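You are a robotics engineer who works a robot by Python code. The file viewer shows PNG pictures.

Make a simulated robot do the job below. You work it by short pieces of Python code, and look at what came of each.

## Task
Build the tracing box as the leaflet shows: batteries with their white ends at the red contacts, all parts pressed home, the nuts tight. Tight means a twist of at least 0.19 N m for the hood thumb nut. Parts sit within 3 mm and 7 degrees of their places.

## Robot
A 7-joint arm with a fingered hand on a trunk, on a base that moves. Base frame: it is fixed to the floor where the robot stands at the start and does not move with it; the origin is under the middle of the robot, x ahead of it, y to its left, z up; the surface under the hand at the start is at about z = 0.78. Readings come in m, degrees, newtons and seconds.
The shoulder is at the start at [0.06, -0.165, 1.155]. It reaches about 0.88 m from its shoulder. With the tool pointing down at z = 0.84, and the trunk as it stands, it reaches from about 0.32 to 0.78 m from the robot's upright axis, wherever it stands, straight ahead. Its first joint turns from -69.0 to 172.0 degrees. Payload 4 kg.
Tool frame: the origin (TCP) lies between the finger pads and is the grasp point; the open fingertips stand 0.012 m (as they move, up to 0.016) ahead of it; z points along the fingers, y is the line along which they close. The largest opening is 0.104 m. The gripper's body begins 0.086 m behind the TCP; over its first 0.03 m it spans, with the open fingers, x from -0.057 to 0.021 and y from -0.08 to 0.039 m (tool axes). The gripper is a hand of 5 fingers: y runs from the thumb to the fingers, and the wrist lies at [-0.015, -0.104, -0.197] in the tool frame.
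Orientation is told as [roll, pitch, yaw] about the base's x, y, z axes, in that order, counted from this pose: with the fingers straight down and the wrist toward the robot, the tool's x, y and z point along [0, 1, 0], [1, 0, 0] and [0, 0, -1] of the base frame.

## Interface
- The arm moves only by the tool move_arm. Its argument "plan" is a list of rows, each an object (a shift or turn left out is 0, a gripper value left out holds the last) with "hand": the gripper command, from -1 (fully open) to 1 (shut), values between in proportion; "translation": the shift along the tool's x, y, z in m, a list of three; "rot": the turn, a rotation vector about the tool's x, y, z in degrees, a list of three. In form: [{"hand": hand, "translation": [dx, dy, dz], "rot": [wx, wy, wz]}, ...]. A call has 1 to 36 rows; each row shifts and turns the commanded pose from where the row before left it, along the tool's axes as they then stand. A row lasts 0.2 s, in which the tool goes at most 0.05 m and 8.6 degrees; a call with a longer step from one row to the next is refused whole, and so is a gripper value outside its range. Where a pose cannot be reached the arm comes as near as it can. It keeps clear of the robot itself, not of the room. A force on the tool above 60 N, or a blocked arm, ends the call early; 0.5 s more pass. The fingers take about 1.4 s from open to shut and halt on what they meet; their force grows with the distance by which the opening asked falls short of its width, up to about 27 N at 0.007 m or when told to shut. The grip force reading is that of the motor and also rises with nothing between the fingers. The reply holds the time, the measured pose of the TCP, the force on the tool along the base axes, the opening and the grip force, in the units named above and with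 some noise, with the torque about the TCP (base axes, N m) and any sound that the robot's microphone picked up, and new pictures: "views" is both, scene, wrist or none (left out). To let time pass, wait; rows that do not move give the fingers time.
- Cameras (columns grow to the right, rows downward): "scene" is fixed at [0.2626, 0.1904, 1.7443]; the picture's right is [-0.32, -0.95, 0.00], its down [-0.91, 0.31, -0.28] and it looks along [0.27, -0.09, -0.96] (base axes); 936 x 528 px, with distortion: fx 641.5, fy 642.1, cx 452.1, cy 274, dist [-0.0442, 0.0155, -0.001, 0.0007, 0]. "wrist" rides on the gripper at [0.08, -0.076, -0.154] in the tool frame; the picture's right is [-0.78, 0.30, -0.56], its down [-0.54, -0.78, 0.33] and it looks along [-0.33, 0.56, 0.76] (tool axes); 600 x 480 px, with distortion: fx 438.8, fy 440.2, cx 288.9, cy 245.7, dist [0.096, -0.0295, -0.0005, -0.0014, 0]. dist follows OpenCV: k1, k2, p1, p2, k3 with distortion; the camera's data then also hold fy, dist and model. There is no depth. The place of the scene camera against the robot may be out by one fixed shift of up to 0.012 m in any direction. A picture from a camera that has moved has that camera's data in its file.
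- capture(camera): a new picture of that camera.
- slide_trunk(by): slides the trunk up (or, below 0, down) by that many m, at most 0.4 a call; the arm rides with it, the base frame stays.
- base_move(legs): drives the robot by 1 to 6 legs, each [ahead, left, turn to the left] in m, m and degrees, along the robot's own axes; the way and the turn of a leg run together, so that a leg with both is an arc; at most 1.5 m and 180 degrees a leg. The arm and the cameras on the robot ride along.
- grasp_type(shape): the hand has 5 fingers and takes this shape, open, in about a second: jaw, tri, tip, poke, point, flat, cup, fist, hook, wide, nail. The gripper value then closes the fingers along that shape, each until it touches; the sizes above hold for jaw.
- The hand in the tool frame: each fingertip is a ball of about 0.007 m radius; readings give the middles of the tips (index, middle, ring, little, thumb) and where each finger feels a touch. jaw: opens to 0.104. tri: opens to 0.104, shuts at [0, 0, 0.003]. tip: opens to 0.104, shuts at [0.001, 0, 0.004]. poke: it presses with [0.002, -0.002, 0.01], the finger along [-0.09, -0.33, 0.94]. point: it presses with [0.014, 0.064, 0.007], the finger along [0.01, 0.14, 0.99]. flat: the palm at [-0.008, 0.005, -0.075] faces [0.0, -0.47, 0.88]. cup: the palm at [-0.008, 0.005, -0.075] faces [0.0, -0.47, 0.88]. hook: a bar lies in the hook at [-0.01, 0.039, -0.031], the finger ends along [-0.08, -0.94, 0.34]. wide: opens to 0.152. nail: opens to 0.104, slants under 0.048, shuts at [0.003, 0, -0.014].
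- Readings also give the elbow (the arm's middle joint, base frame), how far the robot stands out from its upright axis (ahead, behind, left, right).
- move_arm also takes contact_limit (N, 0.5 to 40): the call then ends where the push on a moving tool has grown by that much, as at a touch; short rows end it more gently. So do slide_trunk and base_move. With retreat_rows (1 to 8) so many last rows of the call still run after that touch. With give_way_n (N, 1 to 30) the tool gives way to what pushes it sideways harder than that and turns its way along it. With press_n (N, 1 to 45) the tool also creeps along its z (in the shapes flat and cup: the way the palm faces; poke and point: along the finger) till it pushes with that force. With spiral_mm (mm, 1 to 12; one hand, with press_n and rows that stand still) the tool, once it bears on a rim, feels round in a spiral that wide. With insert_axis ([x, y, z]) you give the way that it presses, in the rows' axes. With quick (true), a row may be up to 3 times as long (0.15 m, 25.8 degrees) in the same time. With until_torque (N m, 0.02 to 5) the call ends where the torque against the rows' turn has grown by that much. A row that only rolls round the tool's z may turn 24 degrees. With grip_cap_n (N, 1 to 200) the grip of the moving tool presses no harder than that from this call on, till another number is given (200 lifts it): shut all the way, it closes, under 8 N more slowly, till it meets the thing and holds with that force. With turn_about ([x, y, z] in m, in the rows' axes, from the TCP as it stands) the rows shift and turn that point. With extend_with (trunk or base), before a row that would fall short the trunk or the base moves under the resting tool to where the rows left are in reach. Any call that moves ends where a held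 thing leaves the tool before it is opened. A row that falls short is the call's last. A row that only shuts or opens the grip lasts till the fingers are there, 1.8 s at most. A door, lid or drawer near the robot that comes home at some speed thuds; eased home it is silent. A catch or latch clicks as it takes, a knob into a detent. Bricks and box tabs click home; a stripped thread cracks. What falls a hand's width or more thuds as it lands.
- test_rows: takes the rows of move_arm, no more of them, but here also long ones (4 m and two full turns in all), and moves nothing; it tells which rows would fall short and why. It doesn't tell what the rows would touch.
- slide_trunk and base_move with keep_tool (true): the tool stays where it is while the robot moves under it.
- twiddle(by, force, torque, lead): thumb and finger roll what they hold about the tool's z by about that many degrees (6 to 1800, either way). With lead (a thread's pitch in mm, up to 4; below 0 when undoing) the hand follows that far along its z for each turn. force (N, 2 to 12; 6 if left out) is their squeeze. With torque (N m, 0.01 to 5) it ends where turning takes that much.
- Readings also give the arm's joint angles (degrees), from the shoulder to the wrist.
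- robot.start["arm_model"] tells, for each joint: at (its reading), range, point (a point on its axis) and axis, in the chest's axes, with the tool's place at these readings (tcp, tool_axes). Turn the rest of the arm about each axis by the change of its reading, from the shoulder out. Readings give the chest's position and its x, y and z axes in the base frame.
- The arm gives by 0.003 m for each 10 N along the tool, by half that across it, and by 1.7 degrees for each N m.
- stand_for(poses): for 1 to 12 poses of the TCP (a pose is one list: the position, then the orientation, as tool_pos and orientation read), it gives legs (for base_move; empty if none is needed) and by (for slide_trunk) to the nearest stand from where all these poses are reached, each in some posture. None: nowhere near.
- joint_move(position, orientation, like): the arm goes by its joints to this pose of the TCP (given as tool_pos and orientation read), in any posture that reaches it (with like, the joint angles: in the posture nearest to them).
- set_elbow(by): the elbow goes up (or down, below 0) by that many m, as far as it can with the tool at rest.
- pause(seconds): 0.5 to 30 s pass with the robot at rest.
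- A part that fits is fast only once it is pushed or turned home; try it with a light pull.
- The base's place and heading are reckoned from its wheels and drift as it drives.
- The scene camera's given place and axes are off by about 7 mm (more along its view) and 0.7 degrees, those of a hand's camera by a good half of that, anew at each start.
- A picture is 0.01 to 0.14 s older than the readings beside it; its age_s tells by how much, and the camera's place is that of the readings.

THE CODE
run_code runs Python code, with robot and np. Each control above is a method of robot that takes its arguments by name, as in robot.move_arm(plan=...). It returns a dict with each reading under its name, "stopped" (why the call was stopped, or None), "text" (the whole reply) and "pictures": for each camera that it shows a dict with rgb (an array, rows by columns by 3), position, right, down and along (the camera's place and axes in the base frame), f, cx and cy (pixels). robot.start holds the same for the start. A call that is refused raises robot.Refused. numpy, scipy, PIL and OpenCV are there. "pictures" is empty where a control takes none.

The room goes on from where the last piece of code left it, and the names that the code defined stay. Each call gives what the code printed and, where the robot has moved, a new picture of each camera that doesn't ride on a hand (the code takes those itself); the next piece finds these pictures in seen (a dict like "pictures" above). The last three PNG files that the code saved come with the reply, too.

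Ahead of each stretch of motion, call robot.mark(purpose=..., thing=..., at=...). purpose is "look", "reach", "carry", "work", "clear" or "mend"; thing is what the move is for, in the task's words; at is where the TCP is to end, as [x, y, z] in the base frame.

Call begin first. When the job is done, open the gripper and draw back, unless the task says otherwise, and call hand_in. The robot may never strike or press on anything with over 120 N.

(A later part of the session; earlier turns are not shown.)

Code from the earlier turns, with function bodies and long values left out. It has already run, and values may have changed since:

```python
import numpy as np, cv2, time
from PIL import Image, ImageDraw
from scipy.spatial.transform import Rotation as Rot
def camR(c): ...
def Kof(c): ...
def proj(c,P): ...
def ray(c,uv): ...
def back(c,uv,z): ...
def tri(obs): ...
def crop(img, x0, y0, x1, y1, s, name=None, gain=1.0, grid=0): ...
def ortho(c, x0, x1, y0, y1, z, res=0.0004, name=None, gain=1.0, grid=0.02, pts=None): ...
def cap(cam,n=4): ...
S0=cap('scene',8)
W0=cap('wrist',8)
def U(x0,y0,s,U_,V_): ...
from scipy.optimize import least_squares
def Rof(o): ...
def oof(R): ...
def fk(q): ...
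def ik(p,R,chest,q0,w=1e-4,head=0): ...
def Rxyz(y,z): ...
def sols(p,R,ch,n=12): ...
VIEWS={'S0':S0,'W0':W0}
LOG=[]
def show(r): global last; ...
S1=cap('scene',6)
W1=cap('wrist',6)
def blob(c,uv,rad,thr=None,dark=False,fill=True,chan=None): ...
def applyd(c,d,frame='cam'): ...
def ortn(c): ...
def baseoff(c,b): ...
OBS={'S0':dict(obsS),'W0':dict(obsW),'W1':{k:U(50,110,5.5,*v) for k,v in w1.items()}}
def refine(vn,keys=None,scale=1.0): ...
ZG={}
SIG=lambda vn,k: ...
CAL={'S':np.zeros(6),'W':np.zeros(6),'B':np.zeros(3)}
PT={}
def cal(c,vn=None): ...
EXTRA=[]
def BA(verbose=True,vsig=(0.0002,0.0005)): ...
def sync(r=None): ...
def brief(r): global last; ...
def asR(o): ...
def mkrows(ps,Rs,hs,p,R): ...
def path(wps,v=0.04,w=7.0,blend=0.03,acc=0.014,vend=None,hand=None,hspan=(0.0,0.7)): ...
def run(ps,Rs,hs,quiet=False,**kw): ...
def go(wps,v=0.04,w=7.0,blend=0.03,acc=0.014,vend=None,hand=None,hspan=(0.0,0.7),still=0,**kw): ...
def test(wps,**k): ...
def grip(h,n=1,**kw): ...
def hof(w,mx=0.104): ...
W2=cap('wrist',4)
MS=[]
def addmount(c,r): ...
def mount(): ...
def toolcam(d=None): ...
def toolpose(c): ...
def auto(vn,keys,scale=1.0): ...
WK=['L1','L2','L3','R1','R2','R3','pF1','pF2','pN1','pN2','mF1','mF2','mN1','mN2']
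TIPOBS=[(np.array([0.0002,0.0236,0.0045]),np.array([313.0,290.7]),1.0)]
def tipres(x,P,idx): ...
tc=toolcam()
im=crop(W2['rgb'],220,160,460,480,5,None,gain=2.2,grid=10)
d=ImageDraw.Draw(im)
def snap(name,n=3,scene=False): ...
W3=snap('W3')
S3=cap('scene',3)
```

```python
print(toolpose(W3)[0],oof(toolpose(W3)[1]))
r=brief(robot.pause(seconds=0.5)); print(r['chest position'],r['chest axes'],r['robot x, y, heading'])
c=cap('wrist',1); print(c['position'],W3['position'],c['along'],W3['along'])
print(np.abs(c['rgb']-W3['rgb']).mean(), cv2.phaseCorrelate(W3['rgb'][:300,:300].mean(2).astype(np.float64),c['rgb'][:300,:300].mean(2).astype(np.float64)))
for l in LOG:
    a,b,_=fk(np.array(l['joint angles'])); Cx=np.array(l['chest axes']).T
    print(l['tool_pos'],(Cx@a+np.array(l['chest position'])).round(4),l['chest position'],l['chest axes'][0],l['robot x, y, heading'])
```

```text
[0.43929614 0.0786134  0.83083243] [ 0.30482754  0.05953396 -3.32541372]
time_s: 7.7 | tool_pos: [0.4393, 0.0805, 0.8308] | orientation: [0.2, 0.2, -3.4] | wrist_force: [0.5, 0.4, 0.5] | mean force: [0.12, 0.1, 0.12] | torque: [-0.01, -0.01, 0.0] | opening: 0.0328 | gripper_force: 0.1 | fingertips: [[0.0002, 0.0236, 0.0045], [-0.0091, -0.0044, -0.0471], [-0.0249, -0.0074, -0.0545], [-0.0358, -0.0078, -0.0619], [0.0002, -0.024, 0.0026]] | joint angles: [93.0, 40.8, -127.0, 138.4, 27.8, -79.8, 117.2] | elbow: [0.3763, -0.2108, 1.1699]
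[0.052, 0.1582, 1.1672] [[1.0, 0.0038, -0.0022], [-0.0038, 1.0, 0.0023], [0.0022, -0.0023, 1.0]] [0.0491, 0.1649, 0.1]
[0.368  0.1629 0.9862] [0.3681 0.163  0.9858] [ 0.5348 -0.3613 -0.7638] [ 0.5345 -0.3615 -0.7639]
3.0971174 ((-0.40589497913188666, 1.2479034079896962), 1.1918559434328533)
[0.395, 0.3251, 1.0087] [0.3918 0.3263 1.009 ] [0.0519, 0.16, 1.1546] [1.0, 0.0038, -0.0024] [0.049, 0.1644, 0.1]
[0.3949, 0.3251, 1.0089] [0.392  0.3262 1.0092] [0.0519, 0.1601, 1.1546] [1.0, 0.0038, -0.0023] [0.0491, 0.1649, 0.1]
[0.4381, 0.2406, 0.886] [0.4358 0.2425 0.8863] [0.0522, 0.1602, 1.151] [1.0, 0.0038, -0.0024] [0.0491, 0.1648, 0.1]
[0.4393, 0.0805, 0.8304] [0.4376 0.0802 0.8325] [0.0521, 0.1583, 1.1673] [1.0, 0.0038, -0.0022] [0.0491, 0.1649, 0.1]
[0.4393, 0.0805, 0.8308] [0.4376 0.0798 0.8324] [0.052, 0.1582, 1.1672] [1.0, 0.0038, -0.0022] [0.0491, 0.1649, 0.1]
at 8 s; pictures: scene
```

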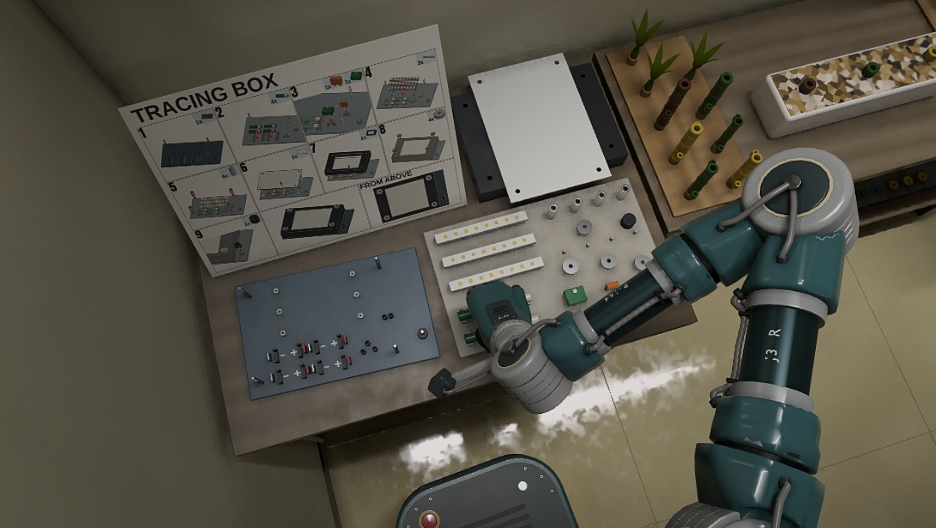

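```python
MS.pop()
W3=snap('W3'); VIEWS['S3']=S3
YEL=[0.5,0.5,-1.0]
# LED dots in the scene picture
led={}
ends={'a':((445.3,235.8),(516.3,216.5)),'b':((452.5,259.1),(524,239.5)),'c':((460,283.1),(532.1,263.1))}
for s,(A,B) in ends.items():
    for i in range(8):
        uv=np.array(A)+(np.array(B)-np.array(A))*i/7
        n=blob(S0,uv,3.3,chan=YEL); n=blob(S0,n,3.3,chan=YEL); OBS['S0'][f'd{s}{i}']=n; ZG[f'd{s}{i}']='led'
w3={'da0':(1007,370),'da1':(1060,415),'da2':(1112,458),'da3':(1161,499),'da4':(1210,540),'db0':(960,491),'db1':(1018,537),'db2':(1074,581),'dc0':(907,631),'dc1':(972,678)}
OBS['W3']={k:blob(W3,blob(W3,U(0,0,3,*v),7,chan=YEL),7,chan=YEL) for k,v in w3.items()}
OBS['W3']['R3']=blob(W3,U(0,0,3,66,87),16); OBS['W3']['tNR']=blob(W3,U(0,0,3,80,392),12); OBS['W3']['pot']=blob(W3,U(0,0,3,423,619),9)
OBS['W3']['cFR']=U(0,0,3,792,270)
print(OBS['W3'])
BA(verbose=False,vsig=(0.002,0.004))
c=cal(W0)
for s in 'abc':
    for i in range(8):
        k=f'd{s}{i}'
        if k not in PT: PT[k]=back(cal(S0),np.array(OBS['S0'][k]),PT['da0'][2])
for k in ['dc%d'%i for i in range(8)]+['db2','db3','db5','db6','db7','da0']:
    uv=proj(c,PT[k]); n=blob(W0,uv,4.5,chan=YEL); print(k,uv.round(1),(np.array(n)-uv).round(1))
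crop(W3['rgb'],0,0,300,330,5,'a.png',gain=1.5,grid=10)
crop(W3['rgb'],190,230,370,400,9,'b.png',gain=1.8,grid=10)
```

```text
mount [ 0.0786 -0.0766 -0.1549] [ 0.2  -0.03  0.07]
{'da0': (np.float64(335.1417995169447), np.float64(124.50252483372984)), 'da1': (np.float64(352.8750017980868), np.float64(139.40940945500657)), 'da2': (np.float64(370.0645192545303), np.float64(153.82595810421856)), 'da3': (np.float64(386.6169936977744), np.float64(167.6420506989908)), 'da4': (np.float64(402.5914292161776), np.float64(180.8479495055641)), 'db0': (np.float64(319.78594162094026), np.float64(164.68039588428314)), 'db1': (np.float64(339.24595375256166), np.float64(179.98090881218633)), 'db2': (np.float64(357.7833945690274), np.float64(194.46718589881158)), 'dc0': (np.float64(302.1504785799295), np.float64(211.29957851421955)), 'dc1': (np.float64(323.3804336736921), np.float64(226.72730902056745)), 'R3': (np.float64(21.746232561857937), np.float64(31.2493304552904)), 'tNR': (np.float64(26.577809924601087), np.float64(132.80799579168857)), 'pot': (np.float64(140.24867855963), np.float64(207.82482656095144)), 'cFR': (264.0, 90.0)}
S [ 3.2 -9.   8.4] [0.45 0.24 0.42] W [-6.45 -2.2  -0.61] [ 0.03 -0.26 -0.02] +- [0.8  0.92 2.93] [0.21 0.19 0.24] B [-0.3 -0.2] 0.11
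S0 32 rms 0.12 worst cFL 0.35 
W0 17 rms 0.21 worst cFR 0.76 [ 0.33 -0.   -0.43] [ 0.06  -0.009 -0.039]
W1 21 rms 0.30 worst cFL 0.73 [-0.5   0.89 -0.81] [-0.031  0.037  0.015]
W2 16 rms 0.12 worst tNR 0.34 [ 0.49 -0.22 -0.05] [-0.04  -0.02  -0.031]
W3 14 rms 0.20 worst cFR 0.62 [-0.56 -0.61  0.83] [-0.022 -0.037  0.039]
dc0 [295.7 257.9] [0.4 0.5]
dc1 [307.1 266.5] [0.5 0.5]
dc2 [318.3 274.9] [0.4 0.6]
dc3 [329.3 283.2] [0.5 0.6]
dc4 [340.3 291.4] [0.3 0.7]
dc5 [350.8 299.4] [0.3 0.8]
dc6 [361.2 307.2] [0.3 0.8]
dc7 [371.5 315. ] [0.3 0.8]
db2 [328.8 247.7] [0.5 0.7]
db3 [339.2 256. ] [0.5 0.9]
db5 [359.6 271.9] [0.4 0.8]
db6 [369.6 279.7] [0.2 0.7]
db7 [379.2 287.2] [0.3 0.9]
da0 [318.1 206.3] [0.5 0.7]
at 8 s; pictures: a.png, b.png
```

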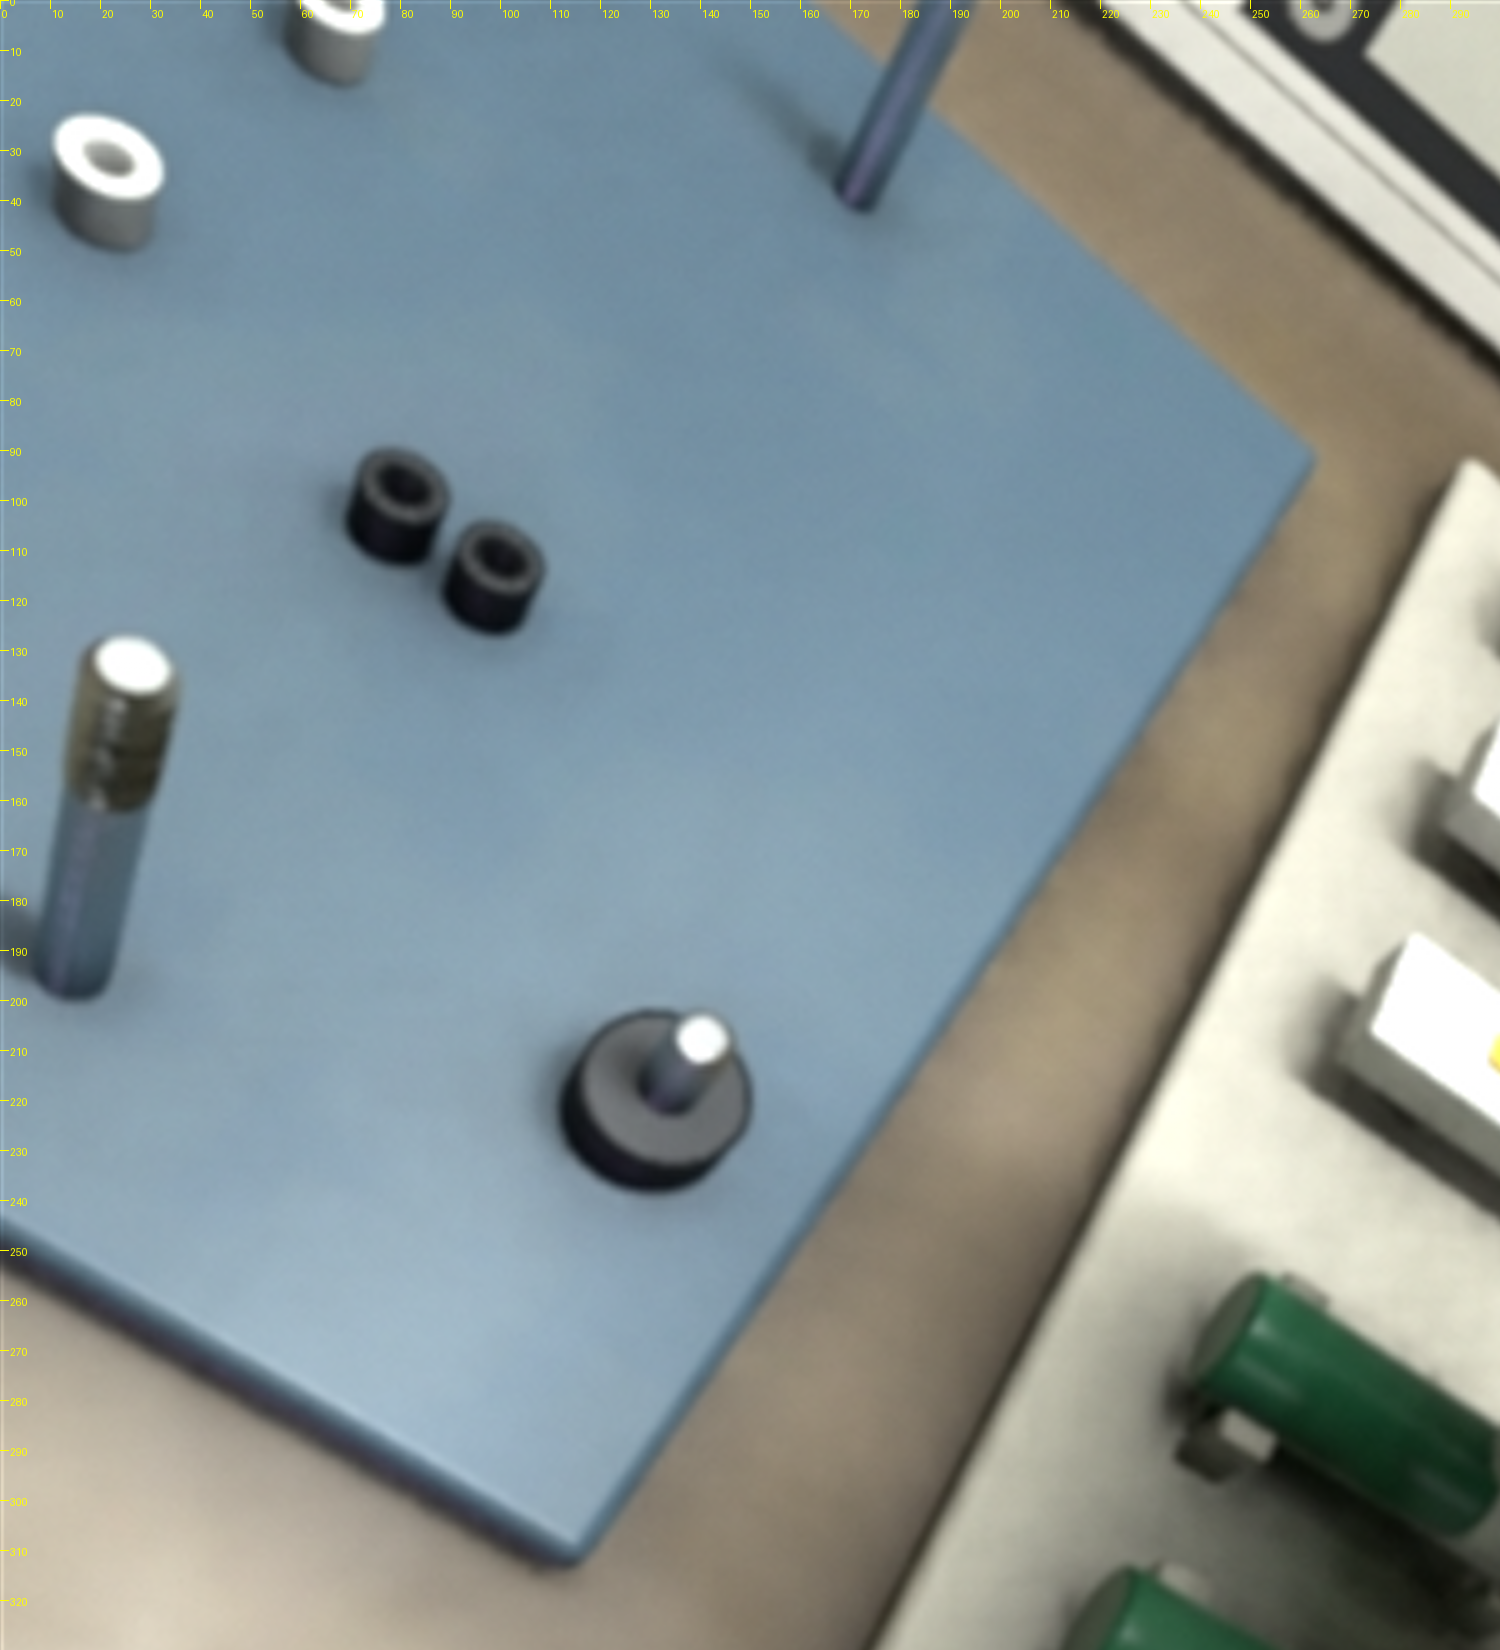

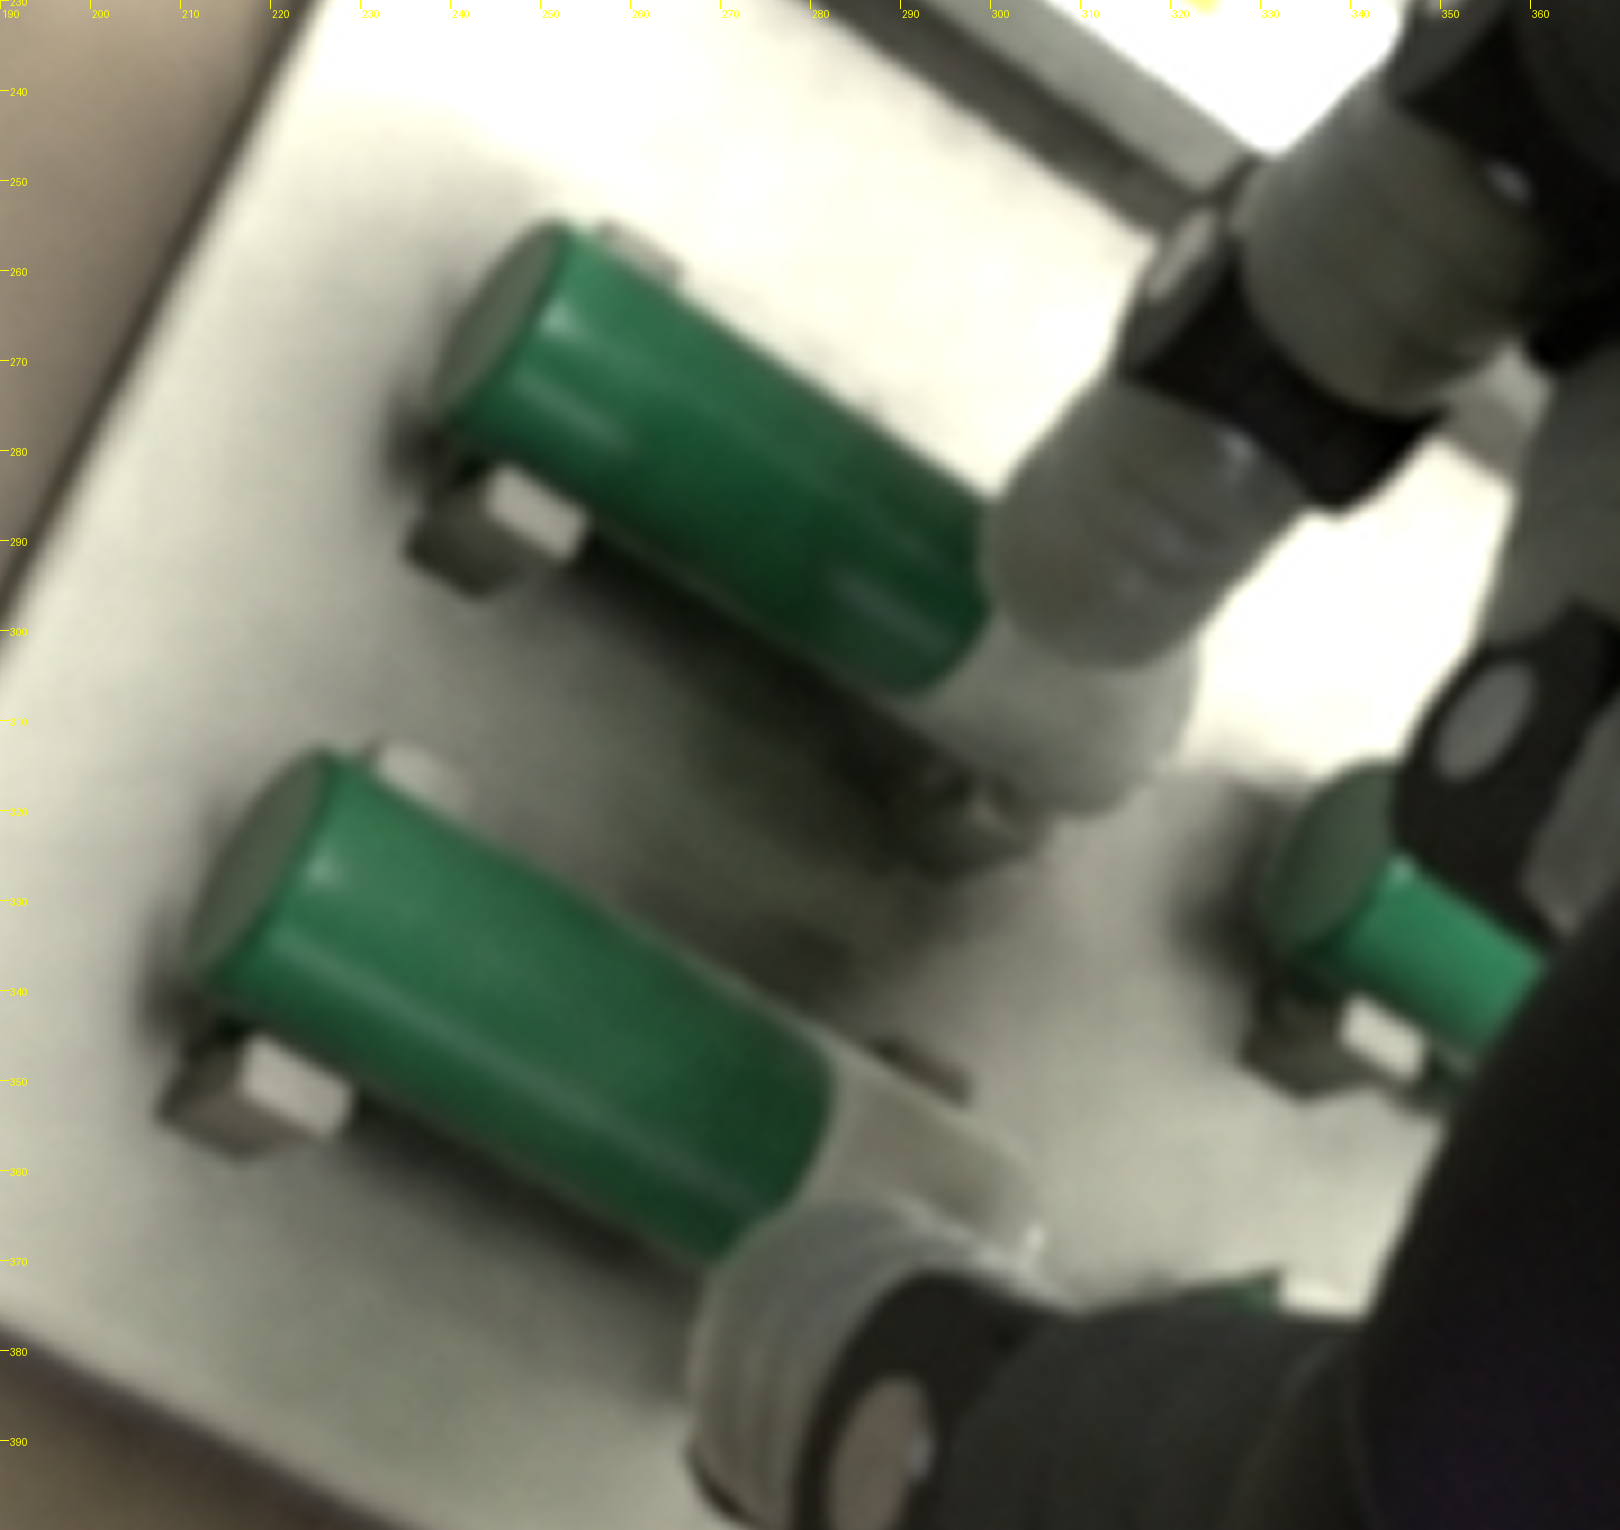

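```python
lib5=r'''
from scipy import ndimage as ni
def circ(c,a,r,t0=0,t1=360,n=24,ref=None):
    a=np.array(a,float);a/=np.linalg.norm(a)
    ref=np.array([0,0,1.]) if ref is None and abs(a[2])<0.9 else (np.array([1.,0,0]) if ref is None else np.array(ref,float))
    u=ref-a*(a@ref);u/=np.linalg.norm(u);v=np.cross(a,u);t=np.radians(np.linspace(t0,t1,n))
    return np.asarray(c)+r*(np.cos(t)[:,None]*u+np.sin(t)[:,None]*v)
def seg(A,B,n=12,t0=0.08,t1=0.92): return np.asarray(A)+(np.asarray(B)-np.asarray(A))*np.linspace(t0,t1,n)[:,None]
def sil(cam,A,B,r,n=12,t0=0.05,t1=0.95):
    A=np.asarray(A);B=np.asarray(B);a=(B-A)/np.linalg.norm(B-A);d=cam['position']-A;d-=a*(a@d);L=np.linalg.norm(d);d/=L;s=np.cross(a,d)
    k=r/L
    return [seg(A+o,B+o,n,t0,t1) for o in (r*(k*d+np.sqrt(1-k*k)*s),r*(k*d-np.sqrt(1-k*k)*s))]
def arc(cam,C,a,r,front=True,w=75,n=12):
    d=cam['position']-C
    return circ(C,a,r,-w,w,n,ref=d if front else -d)
def edges(cam,lines,rng=3.0,mask=None,thr=3.0):
    img=np.asarray(cam['rgb'],np.float32); out=[]
    for li,Ln in enumerate(lines):
        uv=proj(cam,Ln); t=np.gradient(uv,axis=0); t/=np.linalg.norm(t,axis=1,keepdims=True)+1e-12; nn=np.c_[-t[:,1],t[:,0]]
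        ss=np.arange(-rng-1,rng+1.01,0.125)
        Q=(uv[:,None,:]+ss[None,:,None]*nn[:,None,:]).astype(np.float32)
        V=np.stack([ni.map_coordinates(img[...,ch],[Q[...,1],Q[...,0]],order=1,mode='nearest') for ch in range(3)],-1)
        G=np.linalg.norm(ni.gaussian_filter1d(V,5,axis=1,order=1),axis=2)*8
        for j in range(len(uv)):
            if not(2<uv[j,0]<img.shape[1]-3 and 2<uv[j,1]<img.shape[0]-3): continue
            if mask is not None and mask[int(uv[j,1]),int(uv[j,0])]: continue
            g=G[j,8:-8]; i=g.argmax()
            if 0<i<len(g)-1 and g[i]>thr: out.append((li,j,uv[j]+ss[8+i]*nn[j],nn[j],min(1,g[i]/12)))
    return out
def efit(model,x0,cams,sig,rngs=(3,2,1.5,1.2),masks=None,verbose=True,thr=3.0):
    x0=np.array(x0,float);x=x0.copy();sig=np.array(sig,float)
    for rg in rngs:
        E=[edges(c,model(x,c),rg*(0.6 if c['f']>600 else 1),None if masks is None else masks[i],thr) for i,c in enumerate(cams)]
        def f(z):
            r=[]
            for c,e in zip(cams,E):
                L=[proj(c,l) for l in model(x0+z*sig,c)]
                r+=[(L[li][j]-q)@n*w/0.4 for li,j,q,n,w in e]
            return np.r_[r,z]
        s=least_squares(f,(x-x0)/sig,loss='cauchy',f_scale=1.5,diff_step=None); x=x0+s.x*sig
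    if verbose: print('efit n',[len(e) for e in E],'med px %.2f'%(np.median(np.abs(s.fun[:-len(x)]))*0.4),x.round(4))
    return x
def overlay(cam,lines,name=None,s=None,gain=1.5,pad=25,size=900):
    uv=np.concatenate([proj(cam,l) for l in lines]); x0,y0=np.floor(uv.min(0)-pad);x1,y1=np.ceil(uv.max(0)+pad)
    s=s or size/max(x1-x0,y1-y0)
    im=crop(cam['rgb'],x0,y0,x1,y1,s,None,gain,grid=10); d=ImageDraw.Draw(im)
    for l in lines:
        for q in (proj(cam,l)-[x0,y0])*s: d.ellipse([q[0]-1.5,q[1]-1.5,q[0]+1.5,q[1]+1.5],fill=(255,0,255))
    if name: im.save(name)
    return im
def tile(ims,name,cols=2):
    w=max(i.width for i in ims);h=max(i.height for i in ims);rows=(len(ims)+cols-1)//cols
    o=Image.new('RGB',(w*min(cols,len(ims)),h*rows))
    for k,i in enumerate(ims): o.paste(i,((k%cols)*w,(k//cols)*h))
    o.save(name)
def yv(deg): a=np.radians(deg); return np.array([-np.sin(a),np.cos(a),0])
def xv(deg): a=np.radians(deg); return np.array([np.cos(a),np.sin(a),0])
ZV=np.array([0,0,1.])
'''
open('lib5.py','w').write(lib5); exec(lib5)
for k in ['dc%d'%i for i in range(8)]+['db2','db3','db5','db6','db7','da0']:
    OBS['W0'][k]=blob(W0,blob(W0,proj(cal(W0),PT[k]),4.5,chan=YEL),4.5,chan=YEL)
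OBS['W3']['cFR']=U(0,0,5,1318,456); OBS['W3']['O1']=U(0,0,5,402,485); OBS['W3']['O2']=U(0,0,5,498,557)
OBS['W2'].update(O1=U(255,260,9,295,193),G1=U(10,110,7,1424,1337),G2=U(10,110,7,1555,1293),G3=U(10,110,7,1581,1443))
OBS['S0'].update(O1=U(225,240,8,1274,611),O2=U(225,240,8,1326,600),G1=U(225,240,8,1100,890),G2=U(225,240,8,1137,819),G3=U(225,240,8,1196,868))
for k in('O1','O2','G1','G2','G3'): ZG[k]='sock'
SIG=lambda vn,k:(0.5 if (k[0] in 'ctOG' or k=='pot') else 0.15)*(1 if vn[0]=='S' else 1.6)
VS=(0.0006,0.001)
BA(vsig=VS)
def vc(vn):
    c=dict(CAL['cams'][vn]); c['rgb']=VIEWS[vn]['rgb']; return c
def batlines(C,a,r,L,g,cam):
    A=C+a*L/2; B=C-a*L/2; Gb=A-a*g
    ls=sil(cam,A,Gb,r,n=14)+[arc(cam,Gb,a,r,w=65)]
    vis=(cam['position']-A)@a>0
    ls.append(arc(cam,A,a,r,front=not vis,w=70))
    if vis: ls.append(arc(cam,A,a,r,front=True,w=70))
    if cam['f']>600: ls.append(arc(cam,B,a,r,front=(cam['position']-B)@a>0,w=60))
    return ls
def batmodel(x,cam):
    ls=[]
    for i in range(4):
        ls+=batlines(np.array([x[3*i],x[3*i+1],x[12]]),yv(x[3*i+2]),x[13],x[14],x[15],cam)
    return ls
b0=back(cal(S1),[(473.2,312.2),(514.9,300.2),(522,322.5),(480,334.5)],0.789)
x0=np.r_[np.c_[b0[:,:2],[-3.4]*4].ravel(),0.789,0.0072,0.049,0.034]
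tile([overlay(c,batmodel(x0,c)) for c in (vc('S0'),vc('W0'),vc('W3'))],'a.png')
```

```text
S [ 1.3 -8.2  8.9] [0.47 0.37 0.63] W [-6.83 -2.76 -0.77] [-0.12 -0.14  0.13] +- [0.65 0.71 2.93] [0.13 0.13 0.18] B [ 0.1 -0.3] 0.19
S0 47 rms 0.15 worst O2 0.39 
W0 31 rms 0.13 worst cFR 0.43 [ 0.21 -0.11 -0.27] [ 0.02   0.014 -0.002]
W1 21 rms 0.29 worst cFL 0.77 [-0.2   0.45 -0.2 ] [-0.03  -0.003  0.01 ]
W2 20 rms 0.19 worst O1 0.4 [ 0.45 -0.09  0.15] [ 0.     0.011 -0.01 ]
W3 16 rms 0.13 worst pot 0.3 [-0.51 -0.22  0.27] [ 0.003 -0.022  0.006]
G1 [0.476  0.2532 0.7863] [1.7 1.5 2.6]
G2 [0.4861 0.2429 0.7862] [1.7 1.5 2.6]
G3 [0.4739 0.2353 0.7863] [1.7 1.6 2.6]
L1 [0.6108 0.352  0.7863] [1.9 1.6 2.5]
L2 [0.577  0.3557 0.7863] [1.9 1.5 2.5]
L3 [0.5431 0.3595 0.7863] [1.8 1.5 2.5]
O1 [0.516  0.2065 0.7862] [1.7 1.5 2.6]
O2 [0.5147 0.1965 0.7863] [1.7 1.6 2.6]
R1 [0.5978 0.2325 0.7864] [1.8 1.6 2.5]
R2 [0.5639 0.2363 0.7863] [1.7 1.5 2.5]
R3 [0.5299 0.2401 0.7864] [1.7 1.5 2.5]
cFL [0.6407 0.4132 0.7785] [2.2 1.7 2.5]
cFR [0.6085 0.1263 0.7785] [1.9 1.8 2.5]
cNL [0.4628 0.4326 0.7785] [1.9 1.6 2.5]
da0 [0.6042 0.0764 0.7966] [1.8 1.8 2.5]
da1 [0.6033 0.0598 0.7966] [1.8 1.8 2.5]
da2 [0.6023 0.0431 0.7966] [1.9 1.8 2.5]
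da3 [0.6014 0.0266 0.7966] [1.9 1.9 2.5]
da4 [0.6004 0.01   0.7966] [1.9 1.9 2.5]
db0 [0.5642 0.0787 0.7966] [1.8 1.7 2.5]
db1 [0.5632 0.0621 0.7966] [1.8 1.7 2.5]
db2 [0.5623 0.0455 0.7966] [1.8 1.8 2.5]
db3 [0.5611 0.0289 0.7966] [1.8 1.8 2.5]
db5 [ 0.5593 -0.0043  0.7966] [1.8 1.9 2.5]
db6 [ 0.5585 -0.021   0.7966] [1.8 1.9 2.5]
db7 [ 0.5575 -0.0374  0.7966] [1.9 2.  2.5]
dc0 [0.5241 0.081  0.7966] [1.7 1.7 2.5]
dc1 [0.5232 0.0644 0.7966] [1.7 1.7 2.5]
dc2 [0.5222 0.0479 0.7966] [1.7 1.7 2.5]
dc3 [0.5213 0.0312 0.7966] [1.7 1.8 2.5]
dc4 [0.5204 0.0146 0.7966] [1.7 1.8 2.5]
dc5 [ 0.5194 -0.002   0.7966] [1.8 1.8 2.5]
dc6 [ 0.5185 -0.0185  0.7966] [1.8 1.9 2.5]
dc7 [ 0.5175 -0.0351  0.7966] [1.8 1.9 2.5]
mF1 [0.512  0.3699 0.7785] [1.8 1.5 2.5]
mF2 [0.5052 0.3083 0.7785] [1.7 1.5 2.5]
mN1 [0.4802 0.3734 0.7785] [1.8 1.5 2.5]
mN2 [0.4733 0.3118 0.7785] [1.7 1.5 2.5]
pF1 [0.5109 0.353  0.7785] [1.8 1.5 2.5]
pF2 [0.5041 0.2913 0.7785] [1.7 1.5 2.5]
pN1 [0.479  0.3565 0.7785] [1.7 1.5 2.5]
pN2 [0.4722 0.2949 0.7785] [1.7 1.5 2.5]
pot [0.4727 0.1598 0.7972] [1.6 1.6 2.6]
tFL [0.6176 0.3948 0.828 ] [2.1 1.7 2.5]
tFR [0.5952 0.1898 0.828 ] [1.9 1.7 2.5]
tNL [0.4823 0.4096 0.828 ] [1.9 1.5 2.5]
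tNR [0.4595 0.2046 0.828 ] [1.6 1.5 2.5]
at 8 s; pictures: a.png
```

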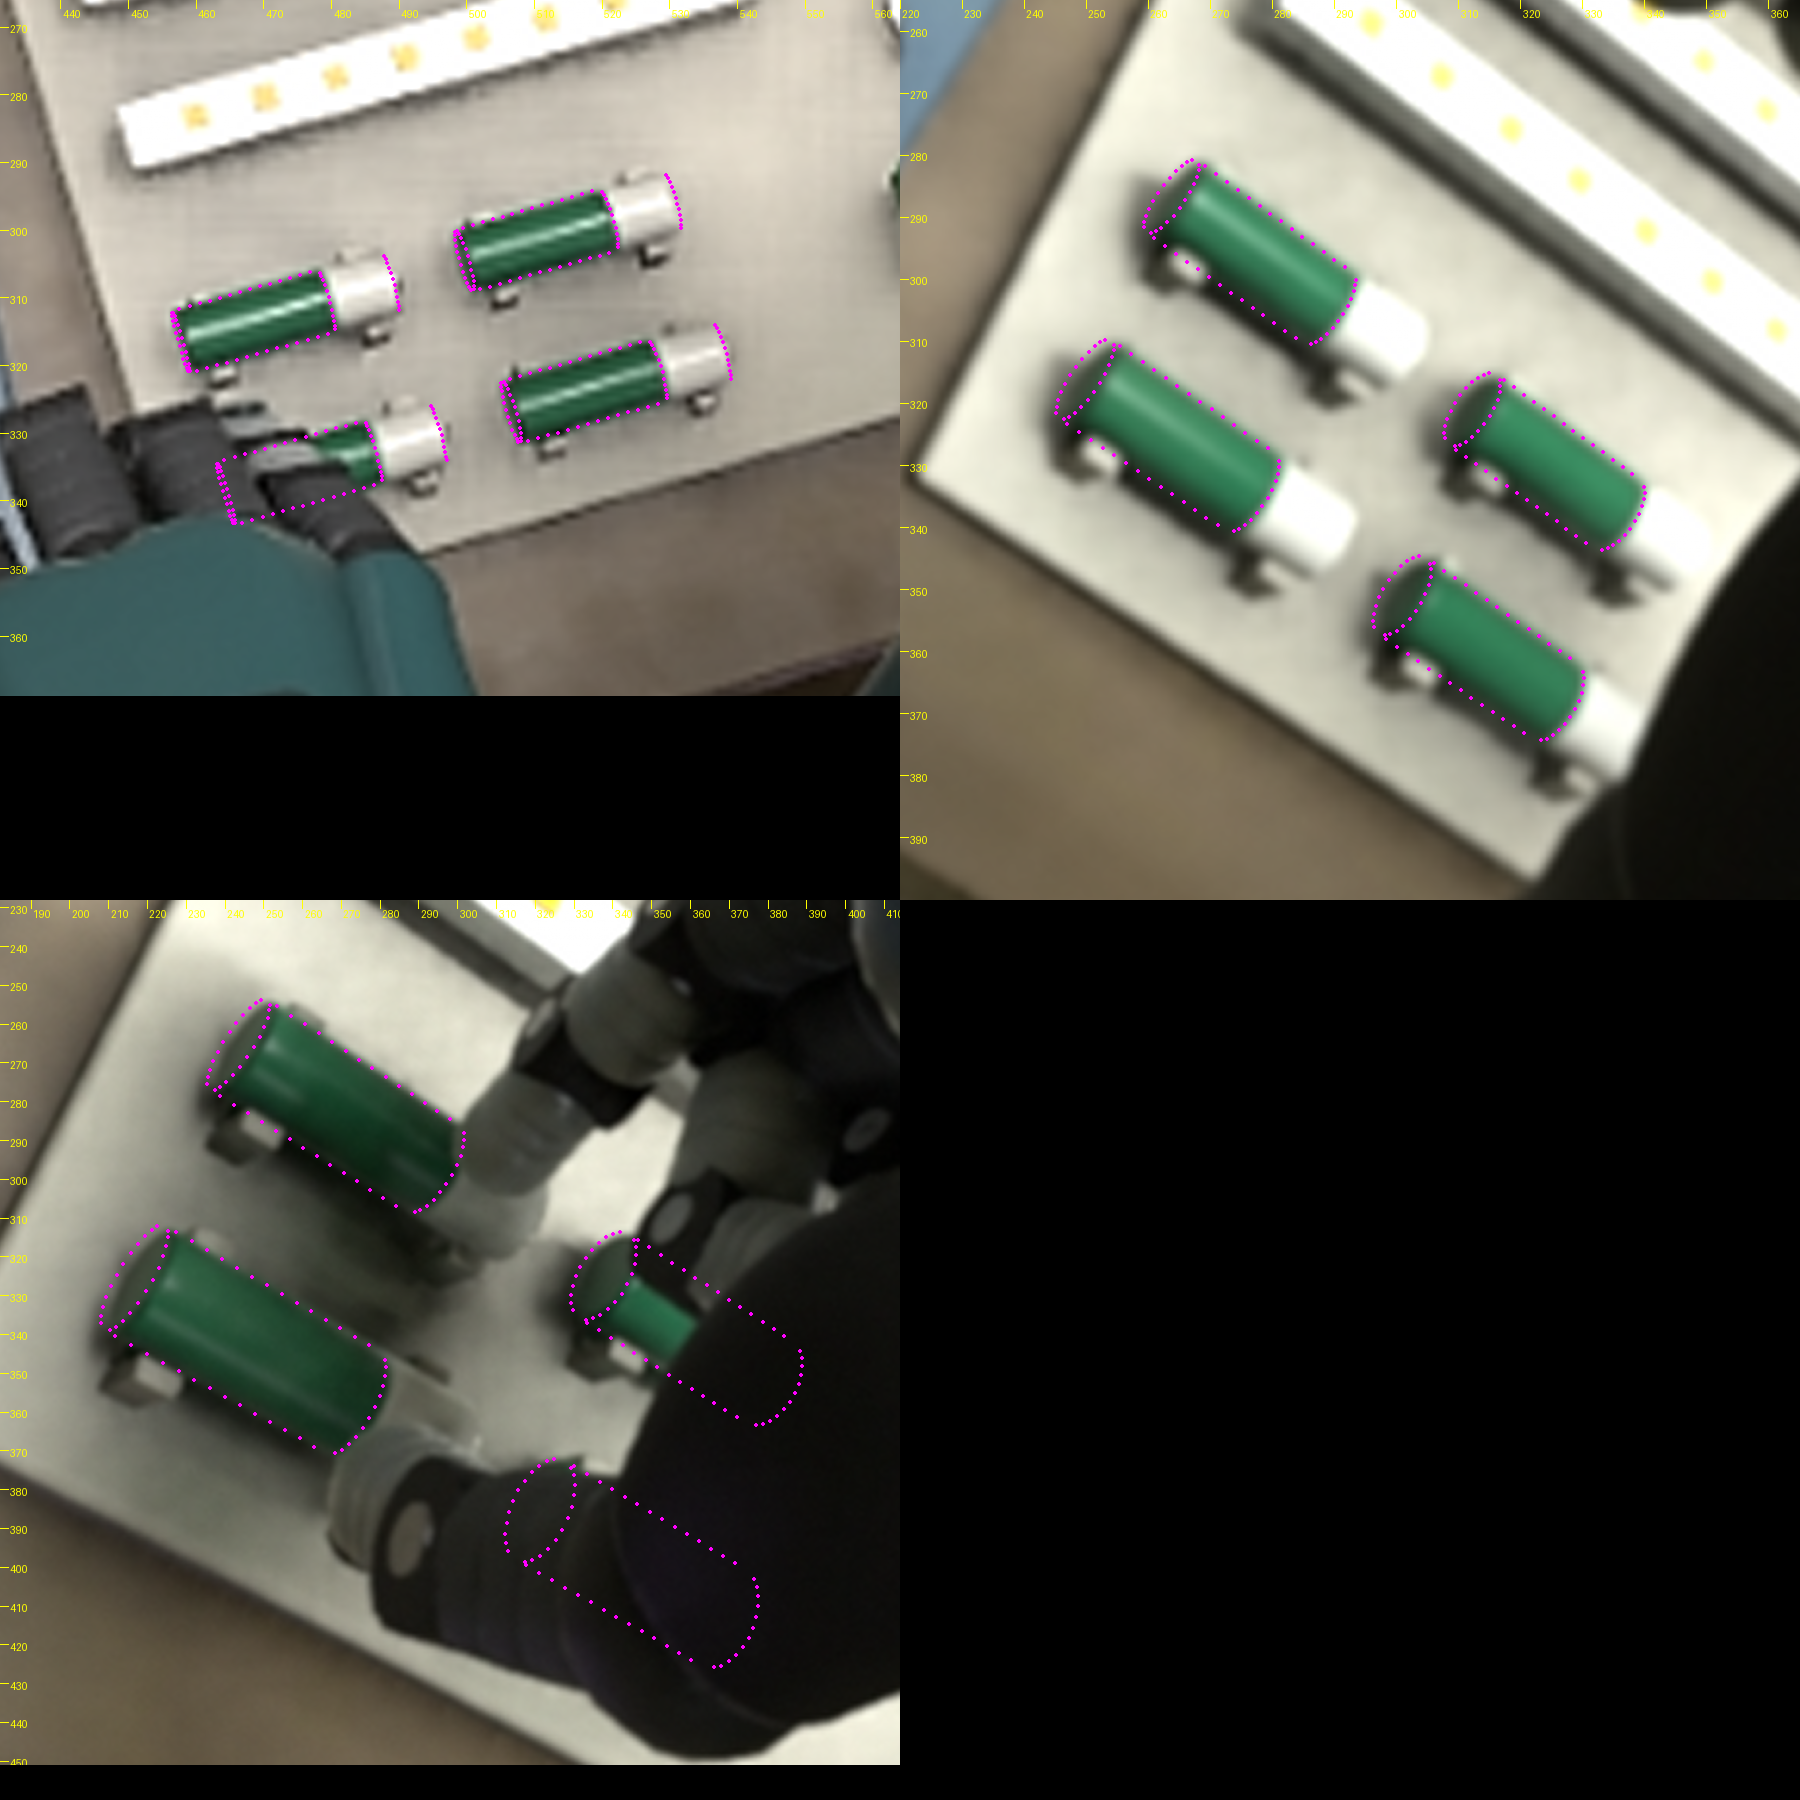

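```python
def polymask(poly,shape=(480,600)):
    m=np.zeros(shape,np.uint8); cv2.fillPoly(m,[np.array(poly,np.int32)],1); return m>0
HM=polymask([(600,170),(430,170),(360,210),(310,255),(295,290),(305,308),(325,305),(342,292),(340,325),(350,340),(338,372),(300,368),(285,358),(262,370),(262,400),(280,420),(330,440),(370,455),(480,410),(510,480),(600,480)])
cams=[vc('S0'),vc('W0'),vc('W3')]
c1=dict(cams[0]); c1['rgb']=S1['rgb']; cams.append(c1)
mS0=polymask([(420,320),(465,324),(478,330),(485,345),(420,360)],(528,936)); mS1=polymask([(420,250),(560,250),(505,305),(478,325),(465,345),(420,345)],(528,936))
xb=efit(batmodel,x0,cams,[.002,.002,1]*4+[.002,.0005,.002,.002],masks=[mS0,None,HM,mS1])
tile([overlay(c,batmodel(xb,c),size=600) for c in cams],'a.png')
# plate frame
def plateframe():
    global PO,PYAW
    a=np.mean([PT['L%d'%i]-PT['R%d'%i] for i in(1,2,3)]+[PT['tFL']-PT['tFR'],PT['tNL']-PT['tNR']],0)
    PYAW=np.degrees(np.arctan2(-a[0],a[1]))
    PO=np.mean([PT[k] for k in('tFL','tFR','tNL','tNR')],0); PO[2]=PT['pF1'][2]
plateframe()
def P2W(p): p=np.asarray(p,float); return PO+p[...,0:1]*xv(PYAW)+p[...,1:2]*yv(PYAW)+p[...,2:3]*ZV
def W2P(p): d=np.asarray(p)-PO; return np.stack([d@xv(PYAW),d@yv(PYAW),d[...,2]],-1)
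print(PO,PYAW)
for k in sorted(PT):
    if k[0]!='d': print(k,(W2P(PT[k])*1000).round(1))
def portho(c,u0,u1,v0,v1,h,res=0.0001,gain=1.5,grid=0.01,name=None):
    cc=dict(c); Rp=np.c_[xv(PYAW),yv(PYAW),ZV]
    cc['position']=Rp.T@(c['position']-PO)
    for k in('right','down','along'): cc[k]=Rp.T@c[k]
    return ortho(cc,u0,u1,v0,v1,h,res,name,gain,grid)
tile([portho(vc(v),-0.075,-0.005,-0.02,0.10,0.0125,0.00013) for v in('W2','W1','W0','S0')],'b.png')
```

```text
efit n [228, 239, 126, 133] med px 0.19 [ 0.4759  0.0764 -4.4369  0.4721  0.0104 -4.528   0.4363  0.0126 -4.1686
  0.4402  0.0784 -3.3414  0.7899  0.0071  0.0482  0.0338]
[0.53864268 0.29968492 0.77850628] -6.280967516284982
G1 [-57.2 -53.    7.7]
G2 [-46.  -62.2   7.7]
G3 [-57.3 -71.1   7.7]
L1 [66.  59.9  7.8]
L2 [32.  59.9  7.8]
L3 [-2.1 59.9  7.8]
O1 [-12.3 -95.1   7.7]
O2 [ -12.5 -105.2    7.7]
R1 [ 66.1 -60.3   7.8]
R2 [ 32.1 -60.3   7.8]
R3 [ -2.2 -60.2   7.9]
cFL [ 89. 124.  -0.]
cFR [  88.4 -164.7   -0. ]
cNL [-90.  123.8  -0. ]
mF1 [-34.1  66.9  -0. ]
mF2 [-34.1   4.9   0. ]
mN1 [-66.2  66.8   0. ]
mN2 [-66.2   4.9   0. ]
pF1 [-33.4  50.    0. ]
pF2 [-33.4 -12.1  -0. ]
pN1 [-65.5  50.    0. ]
pN2 [-65.5 -12.    0. ]
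pot [ -50.3 -146.2   18.7]
tFL [ 68.1 103.1  49.5]
tFR [  68.2 -103.    49.5]
tNL [-68.  103.1  49.5]
tNR [ -68.3 -103.2   49.5]
at 8 s; pictures: a.png, b.png
```

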